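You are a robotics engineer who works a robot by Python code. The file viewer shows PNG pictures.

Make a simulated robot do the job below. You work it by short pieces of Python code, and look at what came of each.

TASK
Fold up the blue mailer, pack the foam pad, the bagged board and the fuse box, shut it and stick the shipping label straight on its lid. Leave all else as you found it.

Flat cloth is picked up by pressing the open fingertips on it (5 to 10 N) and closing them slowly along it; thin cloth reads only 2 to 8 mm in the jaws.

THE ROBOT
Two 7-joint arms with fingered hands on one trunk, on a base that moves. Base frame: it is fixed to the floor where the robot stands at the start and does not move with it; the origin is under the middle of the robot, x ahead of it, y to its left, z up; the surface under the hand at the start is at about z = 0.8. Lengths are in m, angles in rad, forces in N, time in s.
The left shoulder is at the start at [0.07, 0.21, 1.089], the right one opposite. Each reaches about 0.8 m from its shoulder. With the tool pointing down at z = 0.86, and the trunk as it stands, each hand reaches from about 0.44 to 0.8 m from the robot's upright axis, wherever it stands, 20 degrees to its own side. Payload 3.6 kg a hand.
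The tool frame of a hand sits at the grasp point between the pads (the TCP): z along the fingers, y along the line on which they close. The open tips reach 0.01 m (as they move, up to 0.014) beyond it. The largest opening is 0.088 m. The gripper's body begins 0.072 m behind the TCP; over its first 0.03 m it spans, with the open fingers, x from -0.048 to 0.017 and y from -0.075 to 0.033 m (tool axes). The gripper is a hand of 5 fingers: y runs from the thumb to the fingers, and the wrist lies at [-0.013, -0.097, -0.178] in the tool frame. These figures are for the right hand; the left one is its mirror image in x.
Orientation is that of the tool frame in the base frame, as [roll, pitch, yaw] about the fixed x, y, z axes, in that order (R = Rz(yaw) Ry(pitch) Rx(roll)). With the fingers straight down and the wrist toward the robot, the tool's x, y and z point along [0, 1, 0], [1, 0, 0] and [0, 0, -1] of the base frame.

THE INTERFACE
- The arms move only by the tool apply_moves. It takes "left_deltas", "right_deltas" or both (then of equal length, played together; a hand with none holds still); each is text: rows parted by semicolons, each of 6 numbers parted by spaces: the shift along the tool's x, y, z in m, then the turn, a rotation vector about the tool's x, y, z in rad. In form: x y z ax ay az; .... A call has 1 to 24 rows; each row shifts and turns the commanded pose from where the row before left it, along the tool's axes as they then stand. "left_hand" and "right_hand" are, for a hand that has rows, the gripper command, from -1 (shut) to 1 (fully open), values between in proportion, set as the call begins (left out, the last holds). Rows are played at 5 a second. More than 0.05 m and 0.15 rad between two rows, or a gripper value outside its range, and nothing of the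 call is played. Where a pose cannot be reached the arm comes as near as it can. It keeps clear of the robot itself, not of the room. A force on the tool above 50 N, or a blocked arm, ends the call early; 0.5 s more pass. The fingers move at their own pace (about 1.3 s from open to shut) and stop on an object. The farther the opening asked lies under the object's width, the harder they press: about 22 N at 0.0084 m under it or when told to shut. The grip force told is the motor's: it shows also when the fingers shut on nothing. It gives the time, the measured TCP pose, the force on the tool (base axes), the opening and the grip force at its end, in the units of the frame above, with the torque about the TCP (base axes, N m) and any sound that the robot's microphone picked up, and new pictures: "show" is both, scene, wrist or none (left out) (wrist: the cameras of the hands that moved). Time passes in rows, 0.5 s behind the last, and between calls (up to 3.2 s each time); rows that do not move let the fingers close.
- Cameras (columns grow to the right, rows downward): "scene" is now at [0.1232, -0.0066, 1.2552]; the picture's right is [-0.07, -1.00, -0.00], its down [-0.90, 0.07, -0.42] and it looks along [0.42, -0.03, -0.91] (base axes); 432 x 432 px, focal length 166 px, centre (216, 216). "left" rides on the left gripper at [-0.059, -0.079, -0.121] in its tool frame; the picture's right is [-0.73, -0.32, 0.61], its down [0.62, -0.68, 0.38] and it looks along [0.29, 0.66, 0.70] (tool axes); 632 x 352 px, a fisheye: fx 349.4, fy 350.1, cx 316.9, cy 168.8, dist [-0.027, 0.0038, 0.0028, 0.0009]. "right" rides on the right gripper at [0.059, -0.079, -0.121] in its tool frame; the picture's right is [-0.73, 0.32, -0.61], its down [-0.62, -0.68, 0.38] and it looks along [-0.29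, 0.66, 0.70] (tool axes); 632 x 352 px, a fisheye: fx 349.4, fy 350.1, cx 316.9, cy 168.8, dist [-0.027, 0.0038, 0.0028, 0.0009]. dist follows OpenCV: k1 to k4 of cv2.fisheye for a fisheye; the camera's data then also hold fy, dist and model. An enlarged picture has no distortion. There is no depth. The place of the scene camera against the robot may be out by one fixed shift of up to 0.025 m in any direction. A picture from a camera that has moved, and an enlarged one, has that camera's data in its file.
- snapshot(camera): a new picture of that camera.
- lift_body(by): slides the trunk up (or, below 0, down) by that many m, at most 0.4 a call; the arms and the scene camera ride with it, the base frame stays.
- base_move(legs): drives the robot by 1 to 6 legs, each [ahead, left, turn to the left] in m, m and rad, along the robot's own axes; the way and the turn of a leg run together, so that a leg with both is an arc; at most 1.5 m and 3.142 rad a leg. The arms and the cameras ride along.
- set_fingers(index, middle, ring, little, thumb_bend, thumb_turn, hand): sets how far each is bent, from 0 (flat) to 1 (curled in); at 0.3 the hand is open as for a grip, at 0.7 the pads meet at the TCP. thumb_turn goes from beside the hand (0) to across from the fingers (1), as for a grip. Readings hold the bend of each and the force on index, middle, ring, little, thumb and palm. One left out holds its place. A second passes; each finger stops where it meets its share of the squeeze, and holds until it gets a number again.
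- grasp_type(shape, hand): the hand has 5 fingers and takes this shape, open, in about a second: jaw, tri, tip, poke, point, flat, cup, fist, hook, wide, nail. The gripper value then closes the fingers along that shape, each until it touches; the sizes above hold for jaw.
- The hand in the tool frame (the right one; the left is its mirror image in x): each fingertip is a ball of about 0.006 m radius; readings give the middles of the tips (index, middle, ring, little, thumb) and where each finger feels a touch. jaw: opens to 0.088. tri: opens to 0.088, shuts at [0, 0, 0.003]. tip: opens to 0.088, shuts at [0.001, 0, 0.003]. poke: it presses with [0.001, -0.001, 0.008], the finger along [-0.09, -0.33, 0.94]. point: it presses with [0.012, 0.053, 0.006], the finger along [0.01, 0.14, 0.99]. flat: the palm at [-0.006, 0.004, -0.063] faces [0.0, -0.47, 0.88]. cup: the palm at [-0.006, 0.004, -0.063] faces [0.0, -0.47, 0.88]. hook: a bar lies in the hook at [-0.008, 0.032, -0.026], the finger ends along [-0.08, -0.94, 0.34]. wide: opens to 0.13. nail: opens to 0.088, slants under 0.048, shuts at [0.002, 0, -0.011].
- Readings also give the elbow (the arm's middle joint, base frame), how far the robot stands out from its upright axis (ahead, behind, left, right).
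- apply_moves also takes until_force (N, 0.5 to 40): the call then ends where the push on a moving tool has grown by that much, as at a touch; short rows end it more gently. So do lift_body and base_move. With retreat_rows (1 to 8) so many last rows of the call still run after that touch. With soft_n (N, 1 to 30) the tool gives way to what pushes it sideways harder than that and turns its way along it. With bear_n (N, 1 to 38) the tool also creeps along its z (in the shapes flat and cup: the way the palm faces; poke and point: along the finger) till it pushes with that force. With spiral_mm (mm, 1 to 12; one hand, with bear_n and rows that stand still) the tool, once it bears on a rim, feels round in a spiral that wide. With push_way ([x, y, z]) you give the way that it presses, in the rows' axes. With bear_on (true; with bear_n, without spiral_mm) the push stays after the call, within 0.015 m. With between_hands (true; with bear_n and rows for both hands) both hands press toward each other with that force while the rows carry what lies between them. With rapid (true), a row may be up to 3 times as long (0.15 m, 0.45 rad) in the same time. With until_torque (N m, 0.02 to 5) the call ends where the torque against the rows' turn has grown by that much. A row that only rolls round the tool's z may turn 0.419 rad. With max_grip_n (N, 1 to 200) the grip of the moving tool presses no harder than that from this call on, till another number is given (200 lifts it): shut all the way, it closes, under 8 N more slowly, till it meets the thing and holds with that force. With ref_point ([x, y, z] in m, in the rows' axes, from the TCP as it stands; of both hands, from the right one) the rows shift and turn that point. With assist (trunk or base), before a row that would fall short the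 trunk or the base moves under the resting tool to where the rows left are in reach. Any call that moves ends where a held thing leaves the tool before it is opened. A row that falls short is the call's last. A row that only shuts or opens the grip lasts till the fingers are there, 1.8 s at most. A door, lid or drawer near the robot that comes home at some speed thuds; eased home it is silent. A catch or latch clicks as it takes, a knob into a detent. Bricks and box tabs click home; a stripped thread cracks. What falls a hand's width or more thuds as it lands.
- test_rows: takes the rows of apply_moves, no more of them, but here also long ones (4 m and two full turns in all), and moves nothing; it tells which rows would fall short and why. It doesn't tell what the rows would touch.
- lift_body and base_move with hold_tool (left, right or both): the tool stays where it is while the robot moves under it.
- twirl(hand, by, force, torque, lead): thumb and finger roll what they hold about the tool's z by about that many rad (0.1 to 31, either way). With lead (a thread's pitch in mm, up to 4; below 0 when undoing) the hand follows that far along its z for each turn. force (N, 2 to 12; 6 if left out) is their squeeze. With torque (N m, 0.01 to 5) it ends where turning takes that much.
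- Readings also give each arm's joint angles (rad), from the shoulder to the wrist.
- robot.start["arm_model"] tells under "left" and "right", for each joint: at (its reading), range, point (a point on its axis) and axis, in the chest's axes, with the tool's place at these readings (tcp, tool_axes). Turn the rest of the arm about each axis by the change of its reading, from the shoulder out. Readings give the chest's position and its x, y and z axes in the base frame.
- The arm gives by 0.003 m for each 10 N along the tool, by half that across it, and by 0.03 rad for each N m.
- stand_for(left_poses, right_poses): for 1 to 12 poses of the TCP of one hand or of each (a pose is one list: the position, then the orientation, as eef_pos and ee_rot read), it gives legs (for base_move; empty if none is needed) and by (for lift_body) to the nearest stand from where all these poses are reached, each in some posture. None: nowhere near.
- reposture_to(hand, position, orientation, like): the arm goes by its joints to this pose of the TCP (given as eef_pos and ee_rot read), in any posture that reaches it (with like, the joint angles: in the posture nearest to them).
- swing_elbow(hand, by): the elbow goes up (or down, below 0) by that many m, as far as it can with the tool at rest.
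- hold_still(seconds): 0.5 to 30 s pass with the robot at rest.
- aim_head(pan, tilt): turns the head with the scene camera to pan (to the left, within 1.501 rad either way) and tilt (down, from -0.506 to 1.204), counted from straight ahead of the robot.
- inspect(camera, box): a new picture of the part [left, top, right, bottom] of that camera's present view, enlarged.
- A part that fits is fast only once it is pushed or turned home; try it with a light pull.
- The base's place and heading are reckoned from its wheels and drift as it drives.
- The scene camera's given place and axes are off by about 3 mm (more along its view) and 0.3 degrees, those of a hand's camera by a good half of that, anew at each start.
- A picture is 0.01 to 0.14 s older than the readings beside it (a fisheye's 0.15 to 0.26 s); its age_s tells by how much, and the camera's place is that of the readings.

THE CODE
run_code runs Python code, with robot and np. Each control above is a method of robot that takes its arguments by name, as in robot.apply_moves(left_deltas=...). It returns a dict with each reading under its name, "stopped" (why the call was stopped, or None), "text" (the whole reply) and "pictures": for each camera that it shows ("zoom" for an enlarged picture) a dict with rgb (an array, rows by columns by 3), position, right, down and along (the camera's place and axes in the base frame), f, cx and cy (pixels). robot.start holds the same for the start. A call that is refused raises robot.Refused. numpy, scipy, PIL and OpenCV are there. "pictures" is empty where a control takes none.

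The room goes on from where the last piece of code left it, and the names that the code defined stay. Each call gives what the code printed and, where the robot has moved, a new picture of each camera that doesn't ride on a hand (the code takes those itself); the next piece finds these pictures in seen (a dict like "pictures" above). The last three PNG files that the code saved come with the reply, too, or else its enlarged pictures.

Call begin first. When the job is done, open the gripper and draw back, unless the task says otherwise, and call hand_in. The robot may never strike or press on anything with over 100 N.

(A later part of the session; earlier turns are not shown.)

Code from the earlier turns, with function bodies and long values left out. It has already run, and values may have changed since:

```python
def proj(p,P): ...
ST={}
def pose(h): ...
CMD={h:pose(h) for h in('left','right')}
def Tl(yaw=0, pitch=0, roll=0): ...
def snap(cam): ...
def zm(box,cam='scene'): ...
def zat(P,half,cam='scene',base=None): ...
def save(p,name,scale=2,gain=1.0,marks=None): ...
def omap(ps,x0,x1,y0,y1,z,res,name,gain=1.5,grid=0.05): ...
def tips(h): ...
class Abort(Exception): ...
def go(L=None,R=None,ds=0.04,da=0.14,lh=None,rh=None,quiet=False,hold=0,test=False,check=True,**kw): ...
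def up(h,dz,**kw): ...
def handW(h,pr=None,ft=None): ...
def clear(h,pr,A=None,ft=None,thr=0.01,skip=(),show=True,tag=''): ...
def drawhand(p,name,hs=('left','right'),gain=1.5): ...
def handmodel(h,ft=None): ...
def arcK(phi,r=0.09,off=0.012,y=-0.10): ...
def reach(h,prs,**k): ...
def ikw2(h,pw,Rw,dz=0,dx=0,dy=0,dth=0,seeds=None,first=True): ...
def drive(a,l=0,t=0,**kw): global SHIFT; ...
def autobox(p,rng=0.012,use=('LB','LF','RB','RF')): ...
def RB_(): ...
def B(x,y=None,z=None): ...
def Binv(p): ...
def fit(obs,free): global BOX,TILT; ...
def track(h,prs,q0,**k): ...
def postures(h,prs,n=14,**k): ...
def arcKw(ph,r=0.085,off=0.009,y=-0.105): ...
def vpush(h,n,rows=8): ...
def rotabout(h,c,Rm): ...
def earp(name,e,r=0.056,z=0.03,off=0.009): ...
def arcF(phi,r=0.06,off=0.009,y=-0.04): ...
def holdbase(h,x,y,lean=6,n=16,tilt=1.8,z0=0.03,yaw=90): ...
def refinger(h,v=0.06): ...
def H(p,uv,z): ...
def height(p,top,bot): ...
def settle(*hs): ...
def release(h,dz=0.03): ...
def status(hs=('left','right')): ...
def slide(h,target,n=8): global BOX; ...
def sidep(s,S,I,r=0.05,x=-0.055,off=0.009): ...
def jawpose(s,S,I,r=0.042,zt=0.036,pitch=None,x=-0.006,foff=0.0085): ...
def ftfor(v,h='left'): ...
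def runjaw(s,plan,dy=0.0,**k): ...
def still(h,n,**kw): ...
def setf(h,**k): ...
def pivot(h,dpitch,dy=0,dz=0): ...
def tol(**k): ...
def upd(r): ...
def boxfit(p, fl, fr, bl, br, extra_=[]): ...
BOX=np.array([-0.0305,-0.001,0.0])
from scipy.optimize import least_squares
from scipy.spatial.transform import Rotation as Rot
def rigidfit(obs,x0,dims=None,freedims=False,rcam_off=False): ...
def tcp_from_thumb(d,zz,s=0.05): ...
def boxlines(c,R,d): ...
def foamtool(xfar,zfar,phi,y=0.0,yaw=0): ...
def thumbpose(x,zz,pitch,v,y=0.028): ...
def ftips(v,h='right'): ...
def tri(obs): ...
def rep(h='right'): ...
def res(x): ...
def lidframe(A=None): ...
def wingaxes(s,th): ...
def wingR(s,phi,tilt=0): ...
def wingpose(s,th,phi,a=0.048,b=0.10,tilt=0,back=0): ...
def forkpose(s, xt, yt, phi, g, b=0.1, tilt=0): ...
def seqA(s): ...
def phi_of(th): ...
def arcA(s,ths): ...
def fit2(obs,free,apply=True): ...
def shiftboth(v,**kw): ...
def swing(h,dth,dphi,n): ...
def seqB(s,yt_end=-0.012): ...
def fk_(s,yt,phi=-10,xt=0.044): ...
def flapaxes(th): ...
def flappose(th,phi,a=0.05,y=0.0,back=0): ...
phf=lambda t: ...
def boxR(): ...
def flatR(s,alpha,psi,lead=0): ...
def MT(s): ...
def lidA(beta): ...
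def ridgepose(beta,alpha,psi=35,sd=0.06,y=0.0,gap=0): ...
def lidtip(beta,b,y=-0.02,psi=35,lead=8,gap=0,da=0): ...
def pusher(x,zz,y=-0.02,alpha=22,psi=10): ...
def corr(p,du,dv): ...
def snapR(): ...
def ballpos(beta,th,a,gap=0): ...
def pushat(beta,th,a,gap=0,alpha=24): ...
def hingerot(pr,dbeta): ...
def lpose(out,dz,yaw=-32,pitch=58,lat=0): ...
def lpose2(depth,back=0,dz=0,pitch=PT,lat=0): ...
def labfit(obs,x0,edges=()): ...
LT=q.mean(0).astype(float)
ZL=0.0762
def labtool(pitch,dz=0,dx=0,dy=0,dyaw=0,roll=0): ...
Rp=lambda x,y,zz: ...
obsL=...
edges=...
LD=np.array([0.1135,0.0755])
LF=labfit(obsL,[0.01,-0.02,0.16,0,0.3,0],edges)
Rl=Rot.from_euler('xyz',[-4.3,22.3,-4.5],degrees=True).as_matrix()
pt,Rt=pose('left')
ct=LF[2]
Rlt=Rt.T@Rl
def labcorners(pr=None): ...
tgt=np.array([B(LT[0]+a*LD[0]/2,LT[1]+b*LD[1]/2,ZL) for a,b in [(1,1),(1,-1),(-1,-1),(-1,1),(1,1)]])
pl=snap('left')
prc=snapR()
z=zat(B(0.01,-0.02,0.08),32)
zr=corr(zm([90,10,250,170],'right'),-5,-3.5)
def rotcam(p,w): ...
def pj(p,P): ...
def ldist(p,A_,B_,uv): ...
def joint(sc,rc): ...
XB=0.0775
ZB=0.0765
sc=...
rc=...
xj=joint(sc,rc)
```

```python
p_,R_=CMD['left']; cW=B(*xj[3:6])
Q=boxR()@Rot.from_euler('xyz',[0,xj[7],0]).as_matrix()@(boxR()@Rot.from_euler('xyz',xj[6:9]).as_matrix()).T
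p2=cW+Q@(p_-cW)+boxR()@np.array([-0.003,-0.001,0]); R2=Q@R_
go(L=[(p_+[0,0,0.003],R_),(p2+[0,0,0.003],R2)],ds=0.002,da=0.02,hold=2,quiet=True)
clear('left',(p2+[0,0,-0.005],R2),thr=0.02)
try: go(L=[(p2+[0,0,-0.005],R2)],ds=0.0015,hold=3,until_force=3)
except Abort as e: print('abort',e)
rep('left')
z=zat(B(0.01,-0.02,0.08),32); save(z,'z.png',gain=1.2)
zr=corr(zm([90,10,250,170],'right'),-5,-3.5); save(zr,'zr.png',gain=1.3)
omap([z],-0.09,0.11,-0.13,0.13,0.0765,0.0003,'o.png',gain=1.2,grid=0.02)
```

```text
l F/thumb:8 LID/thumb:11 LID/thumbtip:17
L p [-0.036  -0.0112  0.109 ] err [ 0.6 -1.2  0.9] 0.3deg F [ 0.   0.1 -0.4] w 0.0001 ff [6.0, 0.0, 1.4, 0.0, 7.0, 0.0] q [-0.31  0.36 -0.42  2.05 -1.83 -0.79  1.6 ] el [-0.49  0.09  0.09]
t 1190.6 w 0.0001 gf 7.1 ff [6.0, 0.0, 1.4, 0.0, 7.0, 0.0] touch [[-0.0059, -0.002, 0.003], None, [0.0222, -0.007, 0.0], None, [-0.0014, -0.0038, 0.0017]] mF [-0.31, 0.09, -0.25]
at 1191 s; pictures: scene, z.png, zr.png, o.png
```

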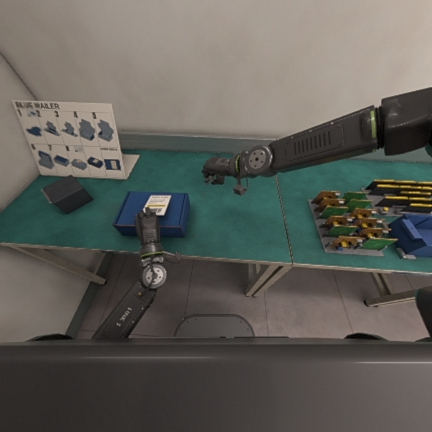

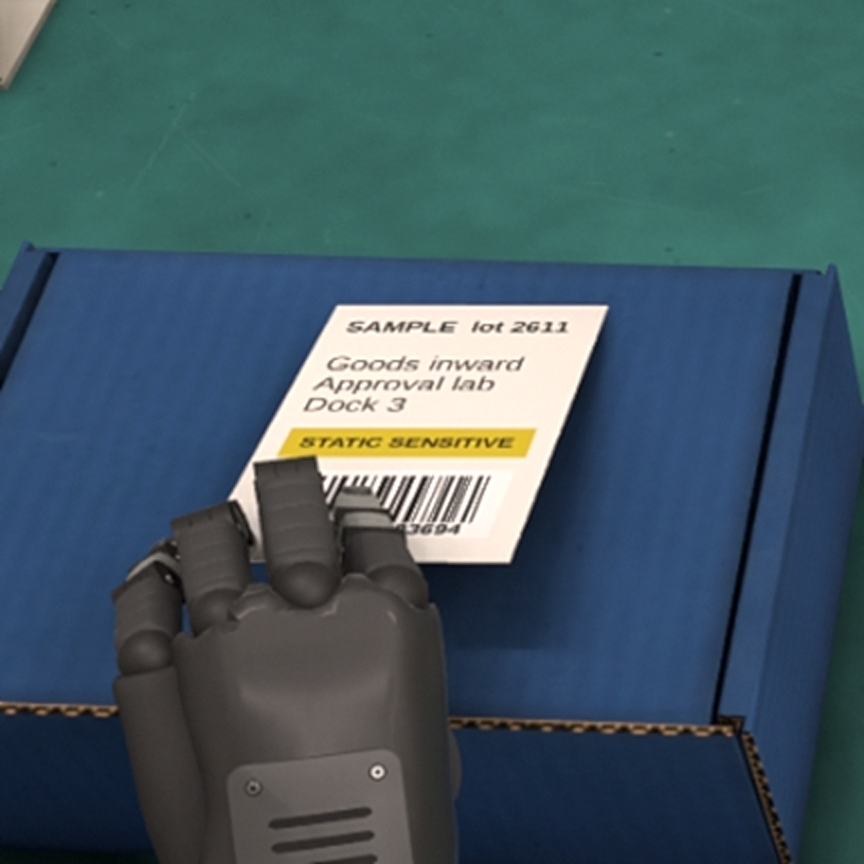

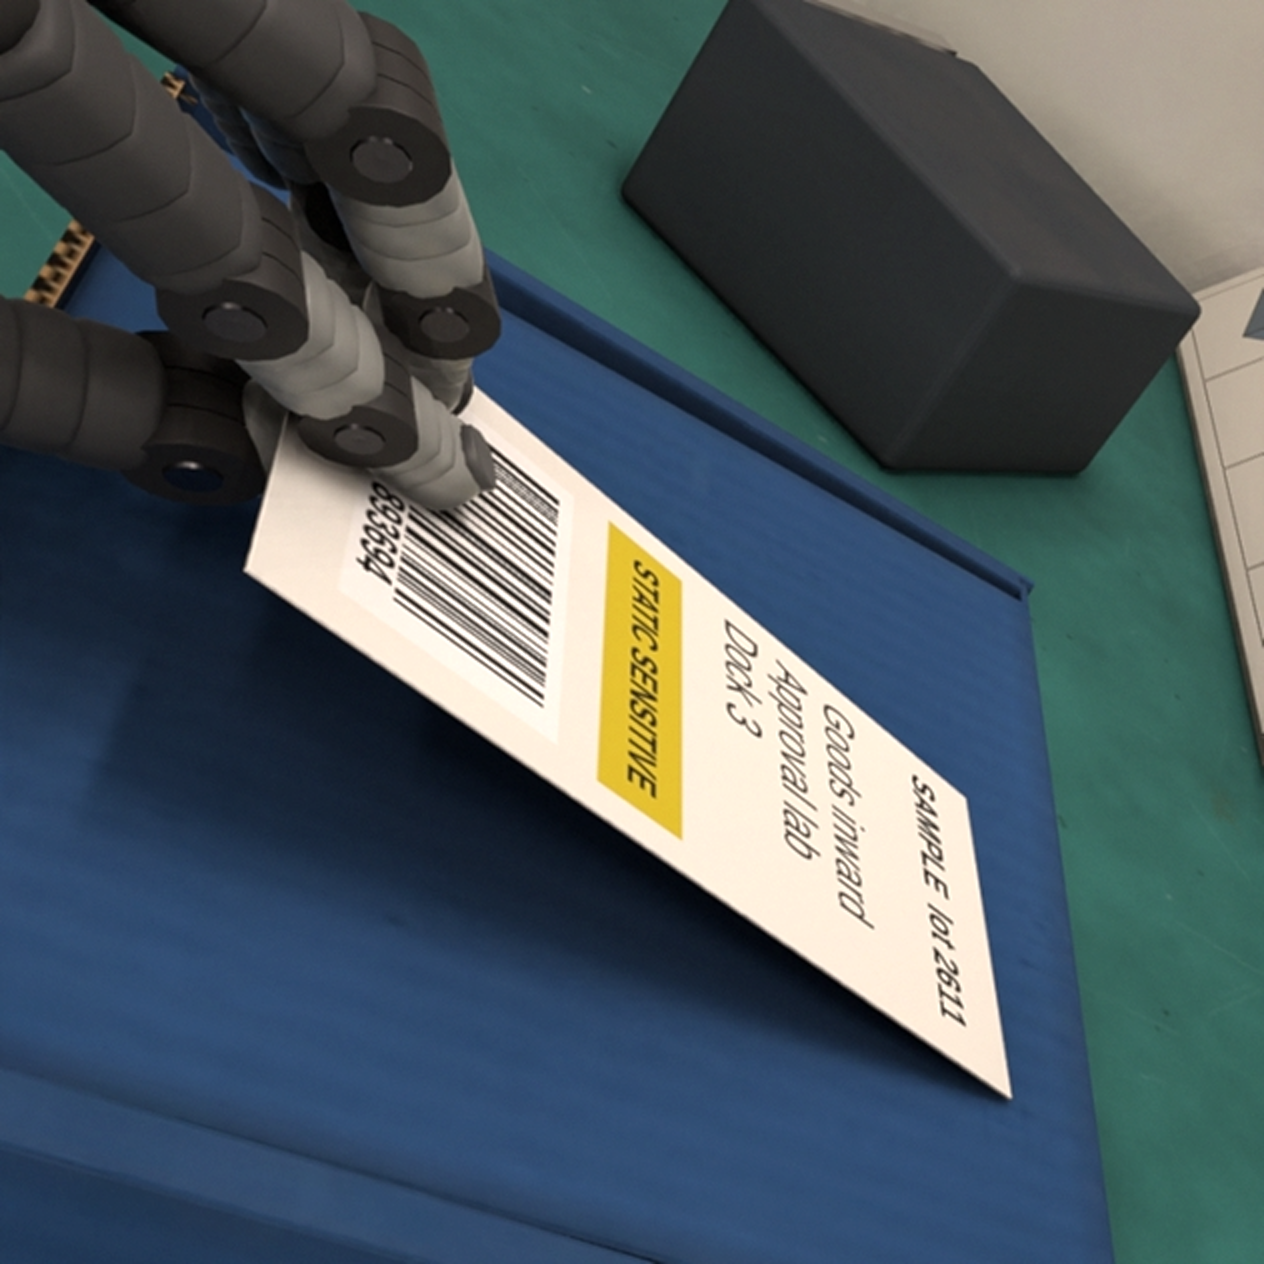

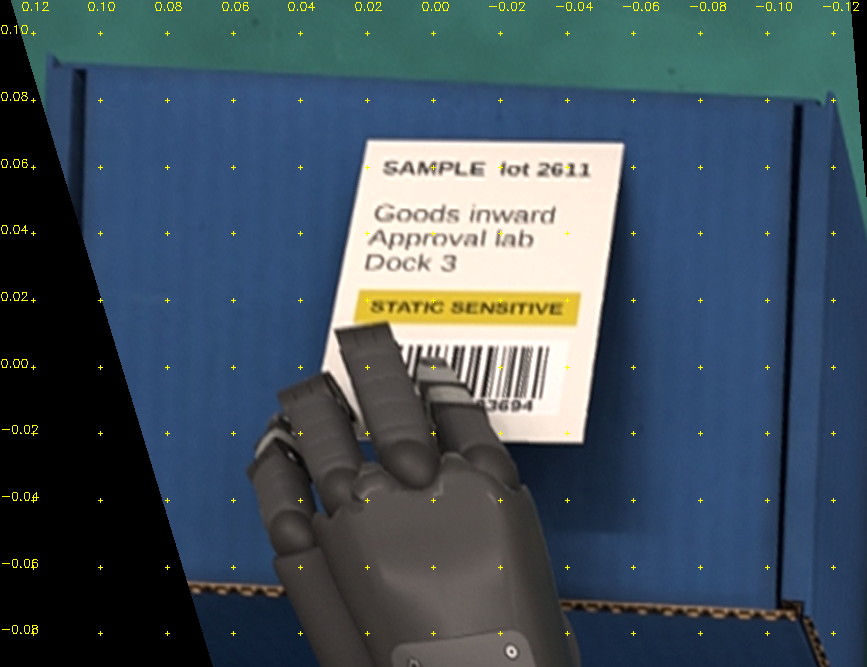

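```python
bx=[('b',(XB,0.105,ZB),(60,251)),('b',(XB,-0.105,ZB),(792,274)),('b',(-0.075,-0.105,0.0745),(710,724)),('l',(-0.077,0.1,0.0762),(-0.077,-0.1,0.0762),(0,707)),('l',(-0.077,0.1,0.0762),(-0.077,-0.1,0.0762),(700,730))]
br=[('b',(XB,0.105,ZB),(1024,600)),('l',(XB,0.105,ZB),(XB,-0.105,ZB),(1113,1262)),('l',(XB,0.105,ZB),(-0.075,0.105,0.0745),(535,325))]
sc=(z,[('c',(1,1),(336,305)),('c',(1,-1),(608,306)),('c',(-1,-1),(511,563)),('e',(-1,1),(1,1),(230,497)),('e',(-1,1),(-1,-1),(418,562))]+bx)
rc=(zr,[('c',(1,1),(966,798)),('c',(1,-1),(1012,1099)),('c',(-1,-1),(245,571)),('e',(-1,1),(1,1),(476,388)),('e',(-1,1),(-1,-1),(288,415))]+br)
xj=joint(sc,rc)
```

```text
BOX [ 0.0073  0.0006 -0.0406] label c [ 0.0041 -0.0191  0.0926] rpy [-0.59 14.68  1.45] size [0.1147 0.0768] res [ 2.  1.  1. -2. -3. -0. -1. -1.  6.  2. -1. -5. -4.  2. -4.  1. -0. -1. -0.  1.  1.  1.  1. -1. -5.  5.  3. -4.  0. -0.  0.  0.  0.]
(1, 1) [0.0585 0.0207 0.0777]
(1, -1) [ 0.0607 -0.0561  0.0785]
(-1, -1) [-0.0502 -0.0589  0.1075]
(-1, 1) [-0.0524  0.0179  0.1067]
at 1191 s; pictures: none, as the robot has not moved
```

```python
p_,R_=CMD['left']; cW=B(*xj[3:6])
Q=Rot.from_euler('z',-1.4,degrees=True).as_matrix()
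p2=cW+Q@(p_-cW)+boxR()@np.array([-0.002,0,0]); R2=Q@R_
go(L=[(p_+[0,0,0.002],R_),(p2+[0,0,0.002],R2),(p2,R2)],ds=0.001,da=0.008,hold=4)
z=zat(B(0.01,-0.02,0.08),32)
zr=corr(zm([90,10,250,170],'right'),-5,-3.5); save(zr,'zr.png',gain=1.3); save(z,'z.png',gain=1.2)
omap([z],-0.09,0.11,-0.13,0.13,0.0765,0.0003,'o.png',gain=1.2,grid=0.02)
```

```text
L p [-0.0379 -0.0102  0.1092] err [ 0.5 -1.5  1.1] 0.1deg F [ 0.8 -0.4  0.2] w 0.0001 ff [6.8, 0.0, 1.3, 0.0, 7.9, 0.0] q [-0.32  0.38 -0.41  2.06 -1.83 -0.78  1.61] el [-0.49  0.1   0.09]
at 1193 s; pictures: scene, zr.png, z.png, o.png
```

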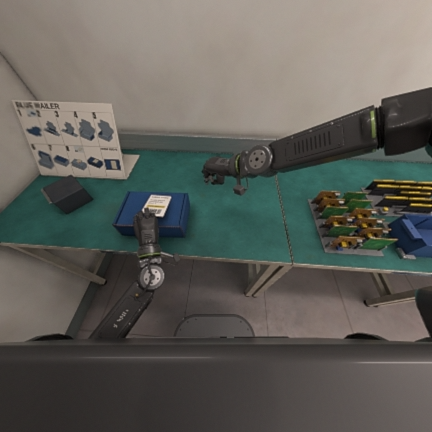

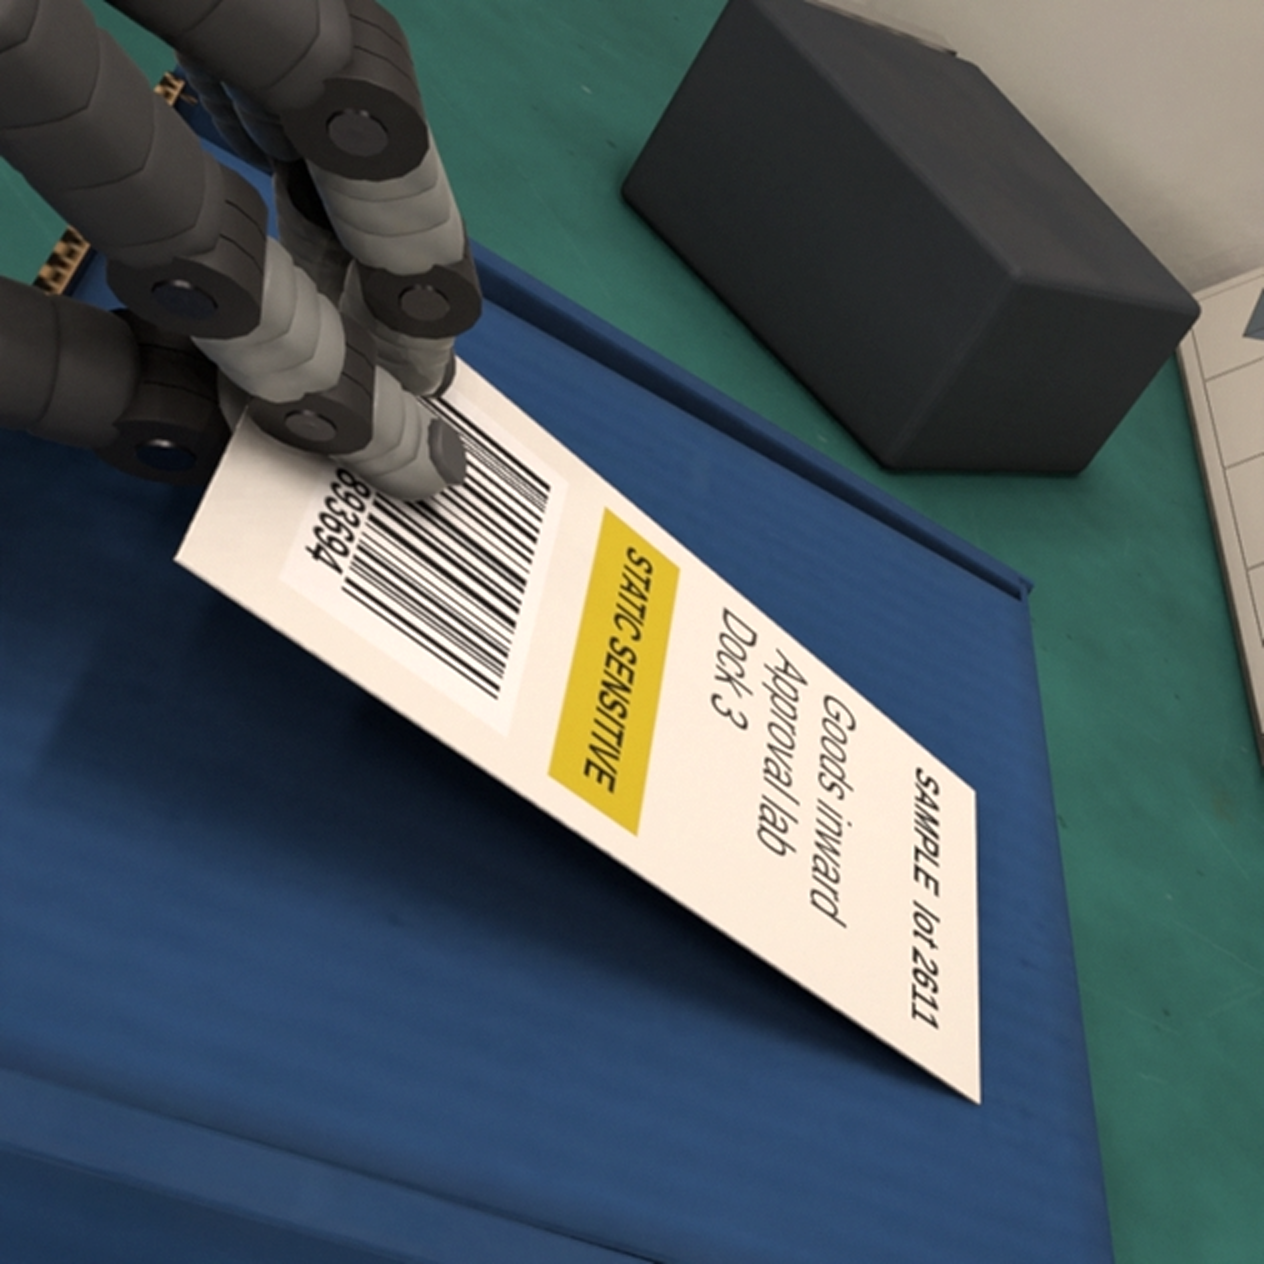

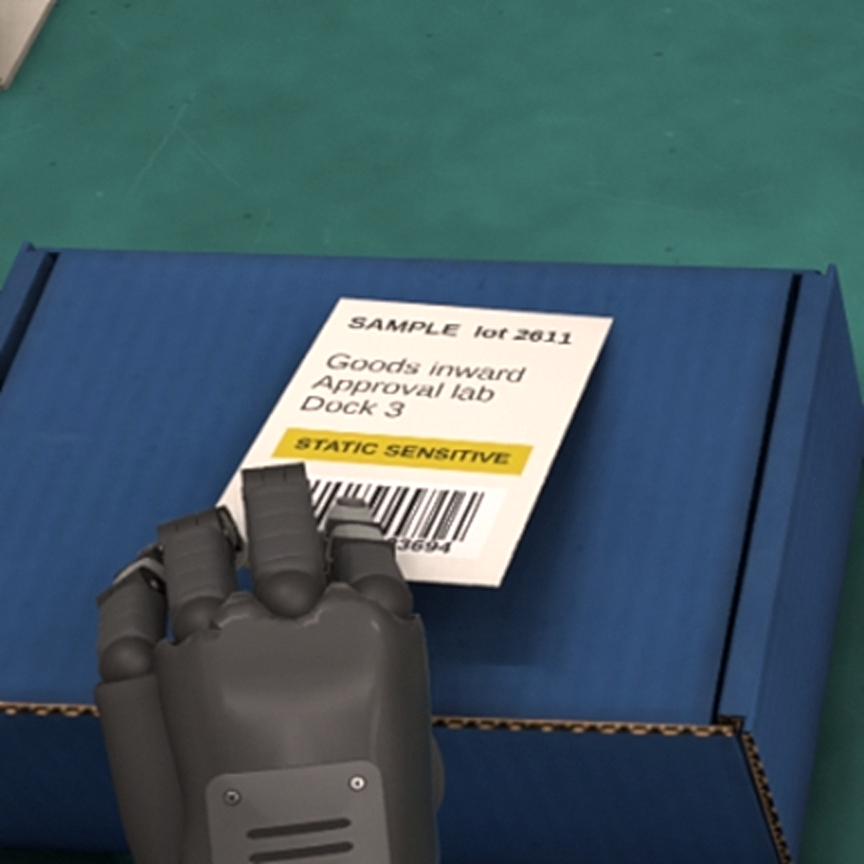

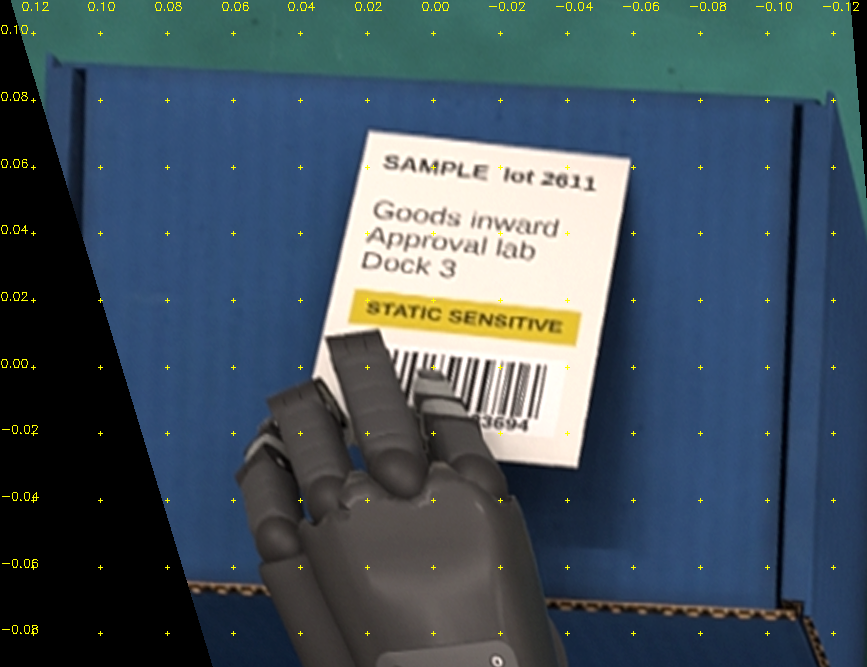

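```python
sc=(z,[('c',(1,1),(340,297)),('c',(1,-1),(613,318)),('c',(-1,-1),(499,587)),('e',(-1,1),(1,1),(217,505)),('e',(-1,1),(-1,-1),(408,581))]+bx)
rc=(zr,[('c',(1,1),(976,792)),('c',(1,-1),(980,1104)),('c',(-1,-1),(174,558)),('e',(-1,1),(1,1),(457,356)),('e',(-1,1),(-1,-1),(243,415))]+br)
xj=joint(sc,rc); rep('left'); print(np.round(ST['left_fingertips'],4))
pl=snap('left'); save(pl,'l.png',gain=1.5)
```

```text
BOX [ 0.0076  0.0007 -0.041 ] label c [ 0.0014 -0.0191  0.0925] rpy [ 3.2  13.44 -0.77] size [0.1151 0.0766] res [ 2.  0.  1.  1. -1.  2. -0. -1.  6.  1. -1. -5. -5.  2. -3.  1. -0. -2.  1.  1.  2.  0.  0. -1. -6.  5.  2. -4.  0. -0.  0.  1.  0.]
(1, 1) [0.0583 0.0184 0.0812]
(1, -1) [ 0.0563 -0.0581  0.077 ]
(-1, -1) [-0.0556 -0.0566  0.1038]
(-1, 1) [-0.0536  0.0199  0.1079]
t 1193.1 w 0.0001 gf 8.1 ff [6.8, 0.0, 1.3, 0.0, 7.9, 0.0] touch [[-0.0058, -0.0029, 0.0027], None, [0.0233, -0.0071, -0.0003], None, [0.0, -0.0035, 0.0021]] mF [-0.06, -0.33, 0.15]
[[-0.0059 -0.0003  0.0034]
 [ 0.0092  0.0023  0.0019]
 [ 0.0231 -0.0017 -0.0007]
 [ 0.0344  0.     -0.0101]
 [-0.001  -0.0076  0.003 ]]
at 1193 s; pictures: l.png
```

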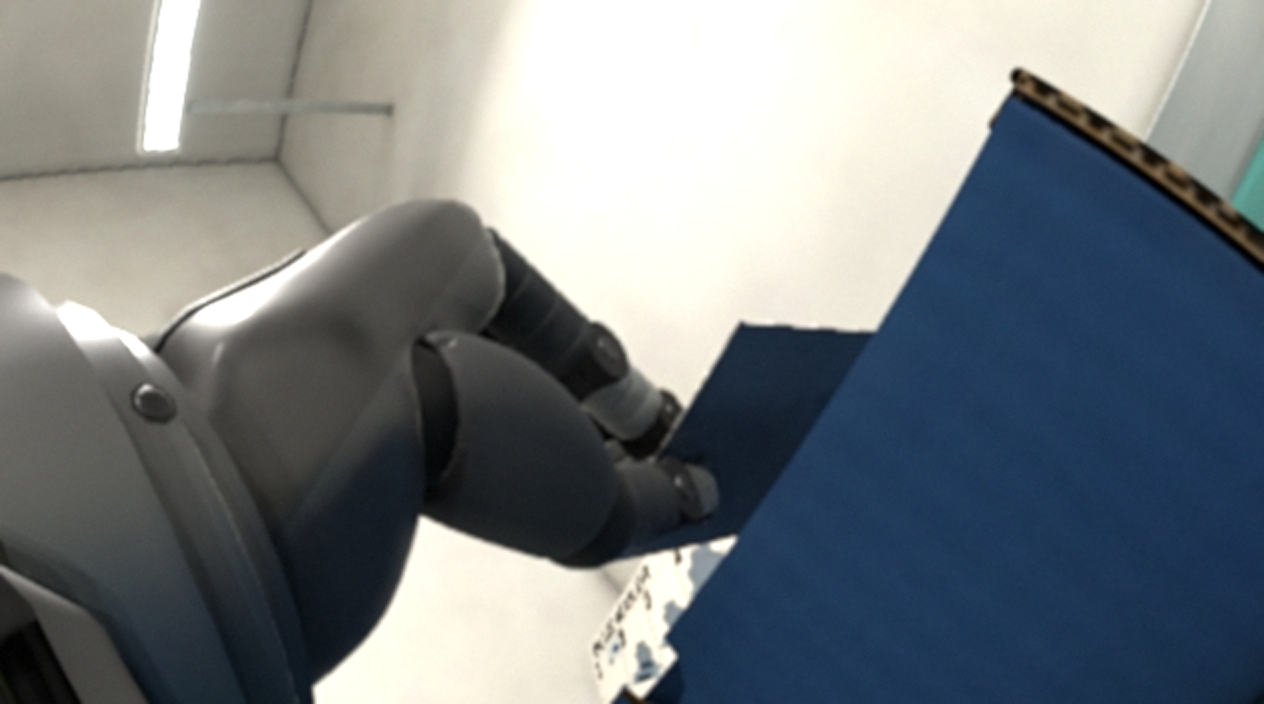

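```python
BOX[:]=xj[:3]
Rk=Tl(80,22); TIPR=np.array([0.0018,0.0002,0.0038])
def pk(x,y,zz): return B(x,y,zz+0.006)-Rk@TIPR,Rk
nL,PL2,rL=handW('left'); 
for pr in (pk(0.046,-0.02,0.11),pk(0.046,-0.02,0.08)):
    nR,PR2,rR=handW('right',pr); Dm=np.linalg.norm(PL2[:,None]-PR2[None],axis=2)-np.array(rL)[:,None]-np.array(rR)[None]; print('gap',Dm.min().round(3))
go(R=[pk(0.05,-0.08,0.125),pk(0.046,-0.02,0.10)],ds=0.015,da=0.08,hold=3)
print(Binv(tips('right')[0]).round(4))
z=zat(B(0.01,-0.02,0.08),32); save(z,'z.png',gain=1.2,marks=[B(0.046,-0.02,0.081)])
prc=snapR(); save(prc,'r.png',gain=1.3,marks=[B(0.046,-0.02,0.081)])
```

```text
gap 0.07
gap 0.066
R p [ 0.0553 -0.0212  0.1089] err [ 1.1  1.9 -0.5] 0.4deg F [ 0.3  0.3 -0.2] w 0.0 ff [0.0, 0.0, 0.0, 0.1, 0.0, 0.0] q [ 1.41  0.02 -1.79  1.06  2.32 -0.41 -0.94] el [-0.13 -0.41  0.32]
[ 0.0471 -0.018   0.1054]
at 1197 s; pictures: scene, z.png, r.png
```

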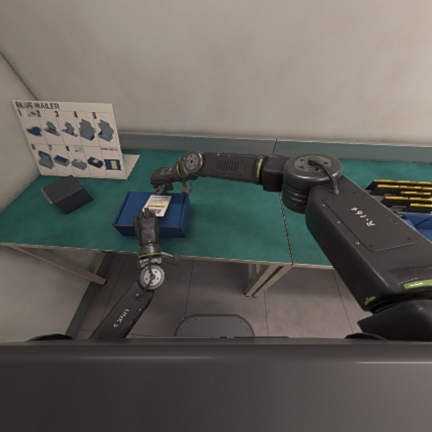

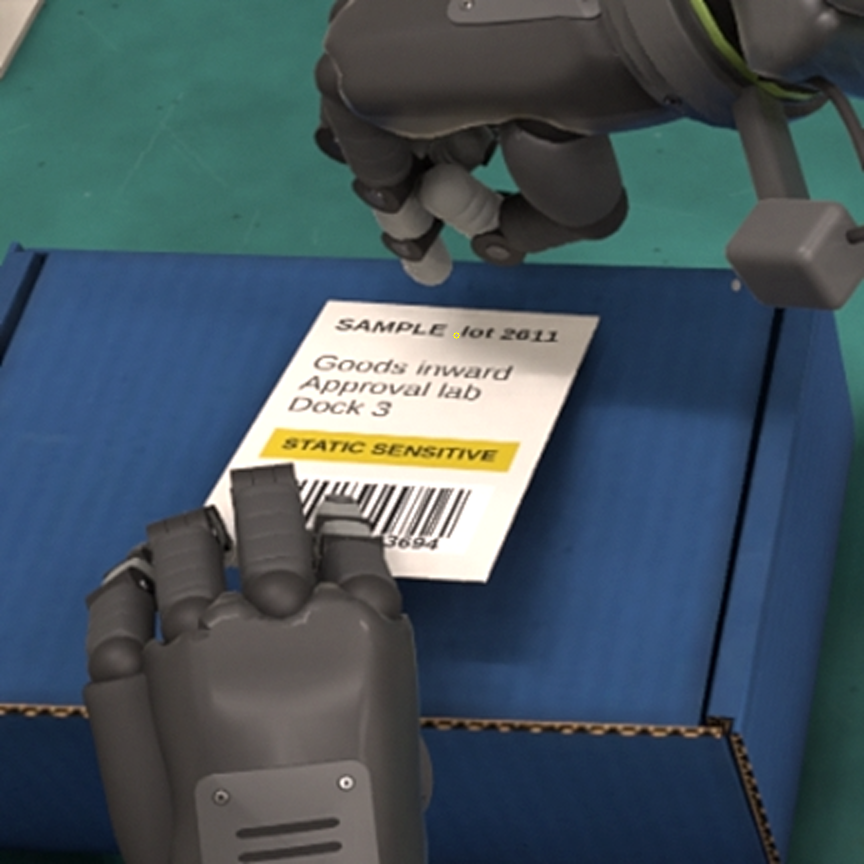

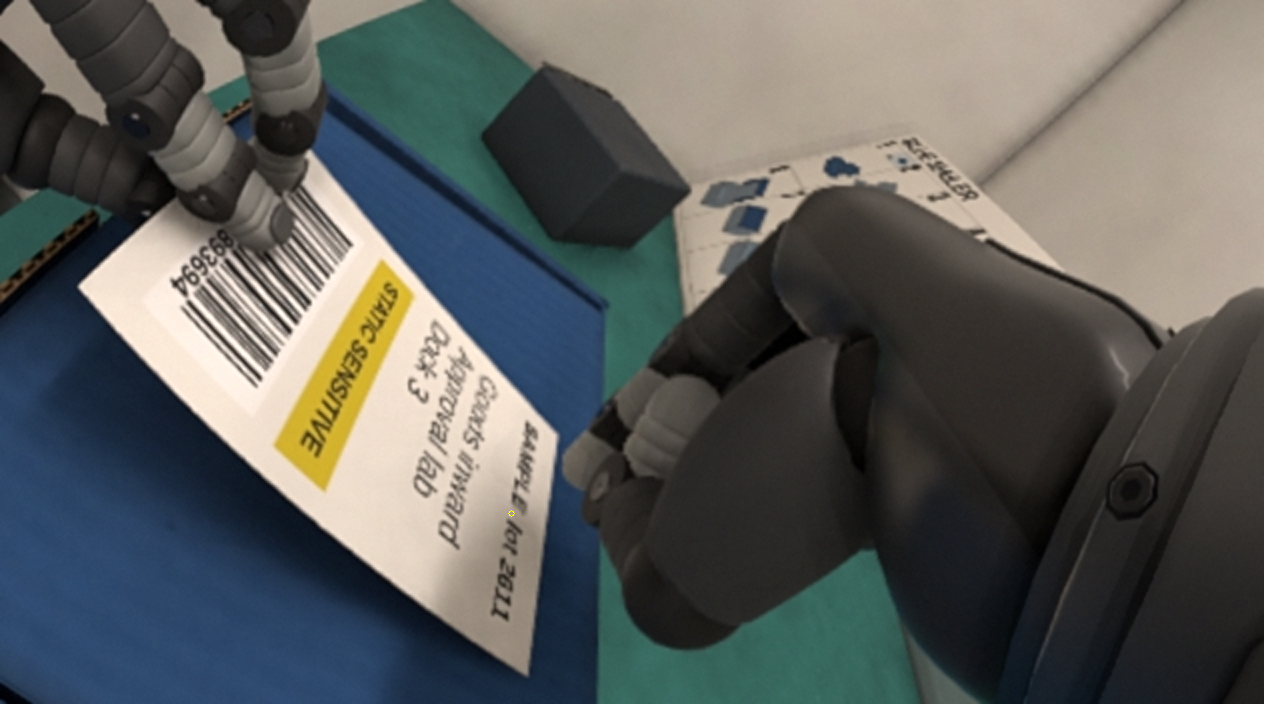

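```python
status()
pl=snap('left'); pr_=snapR(); ps=snap('scene')
save(pl,'l.png'); save(pr_,'r.png'); save(ps,'s.png')
```

```text
L p [-0.0374 -0.0098  0.1093] err [ 1.  -1.1  1.2] 0.2deg F [ 0.1 -0.4 -0.4] w 0.0001 ff [6.4, 0.0, 1.7, 0.0, 8.1, 0.0] q [-0.32  0.38 -0.41  2.06 -1.83 -0.78  1.62] el [-0.49  0.09  0.09]
R p [ 0.0553 -0.0212  0.1089] err [ 1.1  1.9 -0.5] 0.4deg F [ 0.3  0.3 -0.2] w 0.0 ff [0.0, 0.0, 0.0, 0.1, 0.0, 0.0] q [ 1.41  0.02 -1.79  1.06  2.32 -0.41 -0.94] el [-0.13 -0.41  0.32]
at 1197 s; pictures: l.png, r.png, s.png
```

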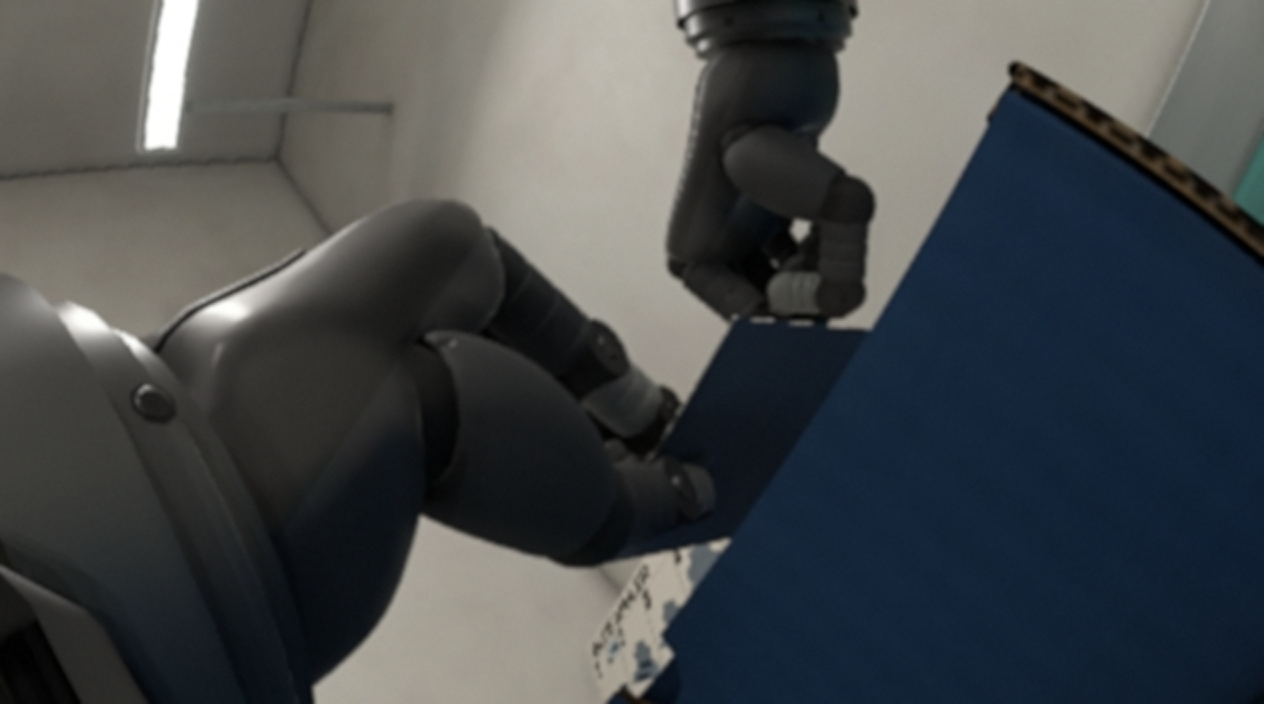

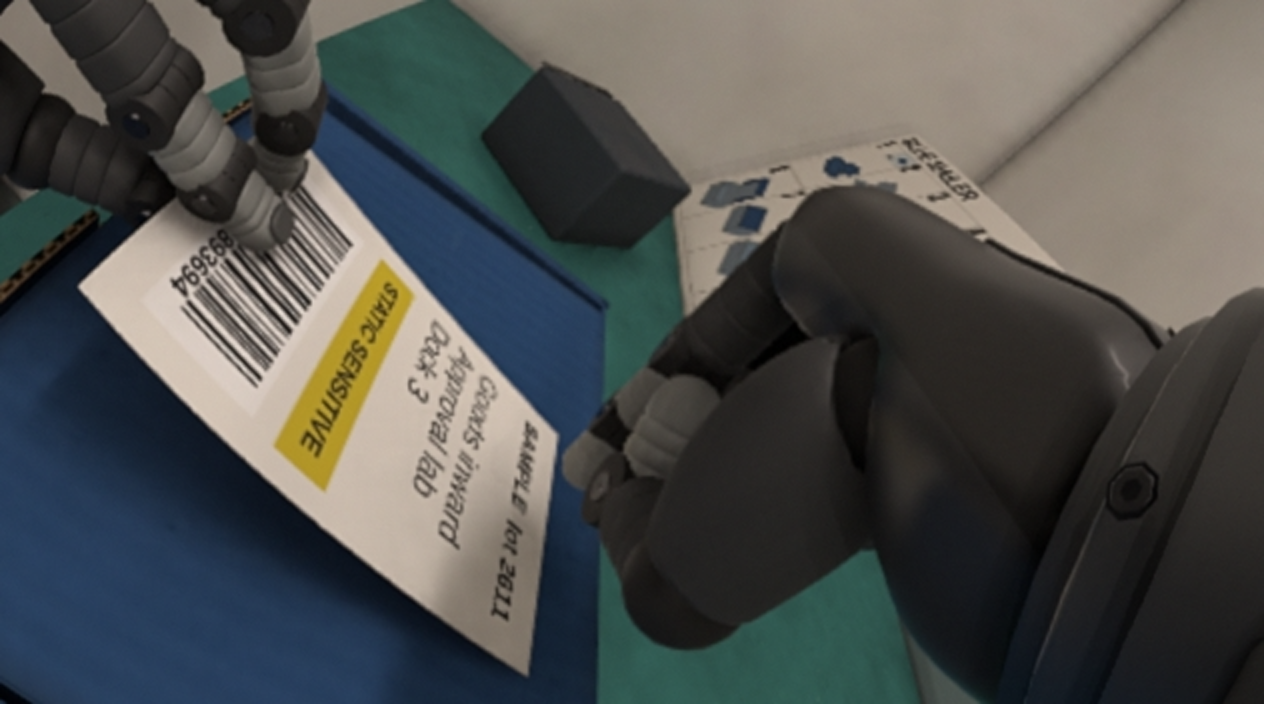

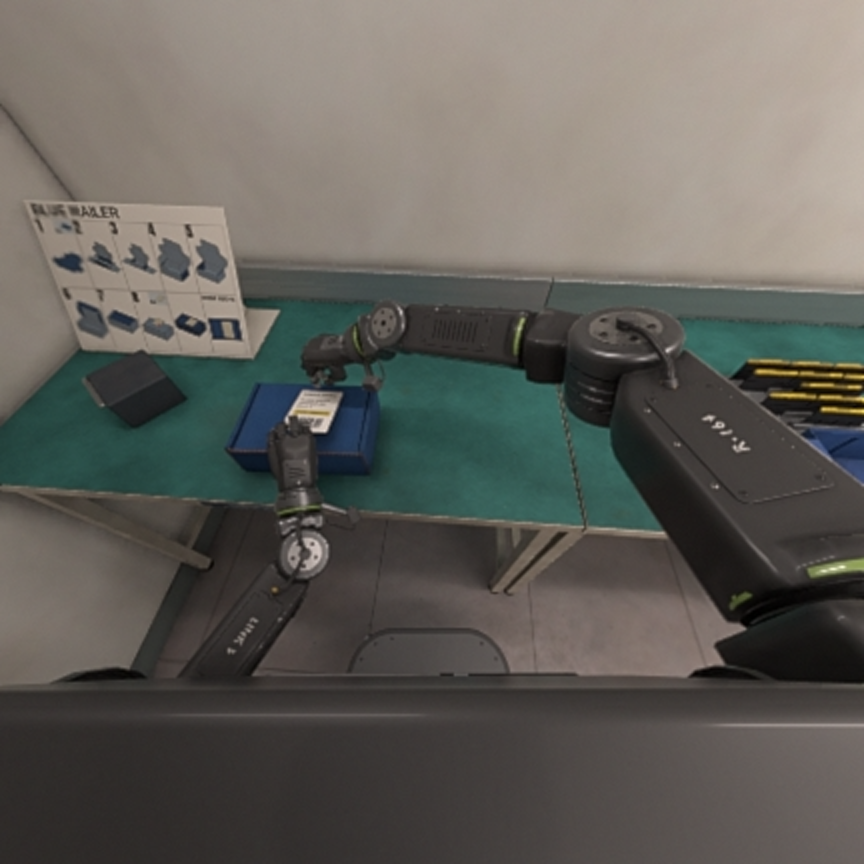

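```python
r=go(R=[pk(0.048,-0.02,0.088)],ds=0.004,until_force=2)
r=go(R=[pk(0.048,-0.02,0.074)],ds=0.001,until_force=2)
print(r['stopped'])
status()
print(tips('right'))
print(Binv(tips('right')[0]) if True else '')
pr_=snapR(); save(pr_,'r.png'); pl=snap('left'); save(pl,'l.png')
zs=zat(B(0,-0.019,0.08),36); save(zs,'z.png',1)
```

```text
R p [ 0.0569 -0.0242  0.0965] err [ 0.7 -1.  -0.9] 0.4deg F [ 0.2 -0.2 -0.1] w 0.0 ff [0.1, 0.1, 0.0, 0.0, 0.0, 0.0] q [ 1.37  0.02 -1.77  1.03  2.31 -0.42 -0.97] el [-0.13 -0.41  0.31]
  >> stopped in row 12 (right hand): the force on the tool changed by as much as was asked; the commanded pose now lies on the row's line, as far along as the tool got
R p [ 0.0568 -0.0216  0.0885] err [0.6 1.6 5.1] 0.4deg F [ 0.8 -0.5  0. ] w 0.0 ff [0.4, 0.0, 0.1, 0.0, 0.1, 0.0] q [ 1.34  0.01 -1.75  1.01  2.31 -0.43 -0.99] el [-0.13 -0.4   0.3 ]
stopped in row 12 (right hand): the force on the tool changed by as much as was asked; the commanded pose now lies on the row's line, as far along as the tool got
L p [-0.0374 -0.0098  0.1093] err [ 1.  -1.1  1.2] 0.1deg F [-0.5 -0.   0.7] w 0.0001 ff [7.0, 0.0, 1.4, 0.0, 8.3, 0.1] q [-0.32  0.38 -0.41  2.06 -1.83 -0.78  1.61] el [-0.49  0.09  0.09]
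R p [ 0.0568 -0.0216  0.0885] err [0. 0. 0.] 0.0deg F [ 0.8 -0.5  0. ] w 0.0 ff [0.4, 0.0, 0.1, 0.0, 0.1, 0.0] q [ 1.34  0.01 -1.75  1.01  2.31 -0.43 -0.99] el [-0.13 -0.4   0.3 ]
[[ 0.0548 -0.0193  0.0856]
 [ 0.0618 -0.0403  0.1253]
 [ 0.0733 -0.0476  0.1288]
 [ 0.0822 -0.0517  0.1342]
 [ 0.0489 -0.035   0.1194]]
[ 0.0481 -0.018   0.0856]
at 1201 s; pictures: scene, r.png, l.png, z.png
```

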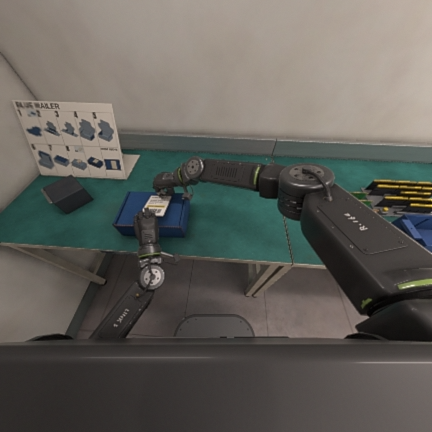

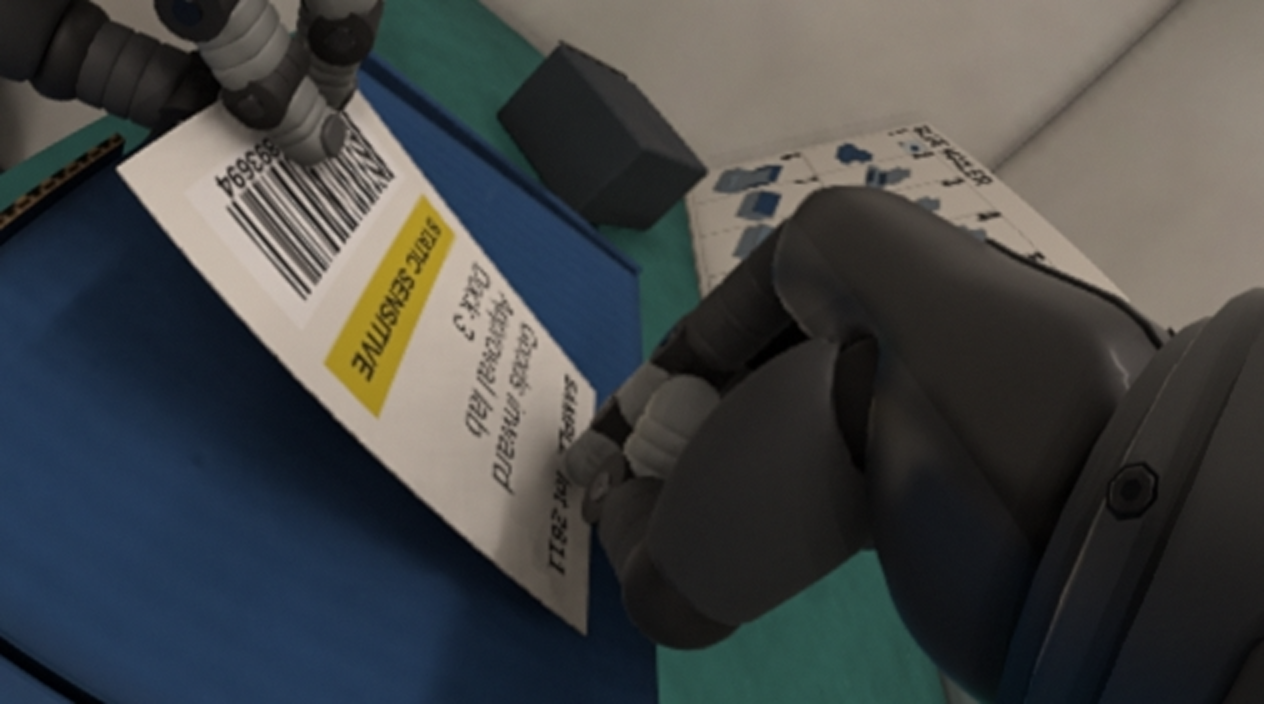

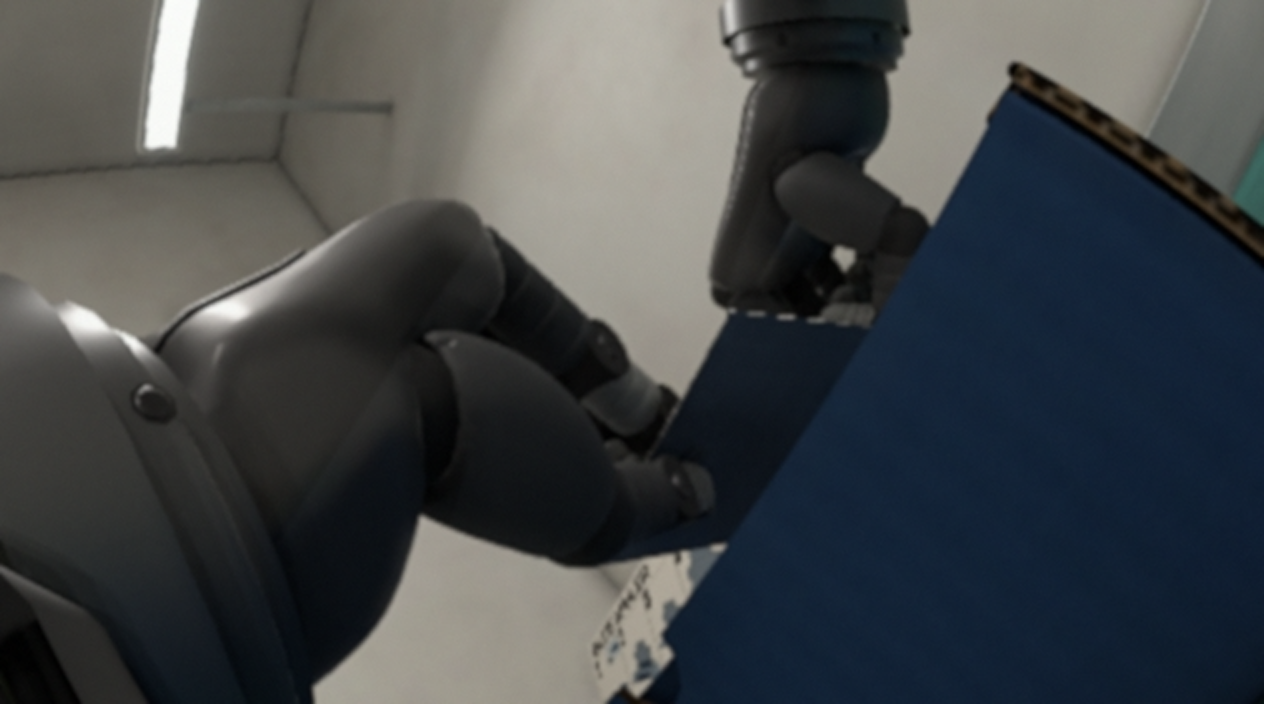

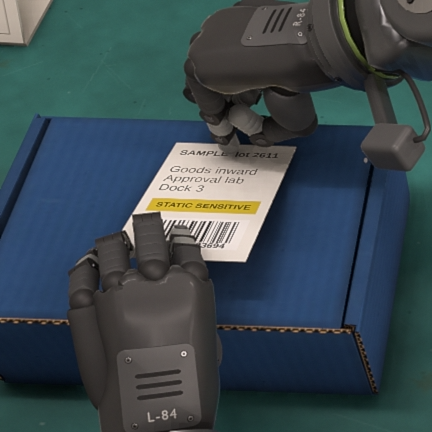

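```python
# right-camera corners (2x px)
c={'nr':(118,171),'fr':(586,634)}
print('fr',Binv(H(pr_,c['fr'],0.0768)))
for z in (0.098,0.100,0.102,0.104,0.106): print('nr',z,Binv(H(pr_,c['nr'],z)), np.linalg.norm(H(pr_,c['nr'],z)-H(pr_,c['fr'],0.0768)))
# lid edges seen from the right camera
print('back edge',Binv(H(pr_,(640,272),0.0765)),Binv(H(pr_,(658,700),0.0765)))
print('right edge',Binv(H(pr_,(2,634),0.0755)),Binv(H(pr_,(105,700),0.0755)))
zs=zat(B(0,-0.019,0.08),36); save(zs,'z.png',2)
```

```text
fr [ 0.0562 -0.0583  0.0768]
nr 0.098 [-0.0593 -0.046   0.098 ] 0.11804210167513451
nr 0.1 [-0.0583 -0.0483  0.1   ] 0.11721887928512127
nr 0.102 [-0.0573 -0.0507  0.102 ] 0.11648014782852256
nr 0.104 [-0.0563 -0.053   0.104 ] 0.11582752393005168
nr 0.106 [-0.0553 -0.0554  0.106 ] 0.11526247023943445
back edge [0.081  0.1125 0.0765] [ 0.0761 -0.0671  0.0765]
right edge [-0.0367 -0.1059  0.0755] [-0.0212 -0.1062  0.0755]
at 1201 s; pictures: z.png
```

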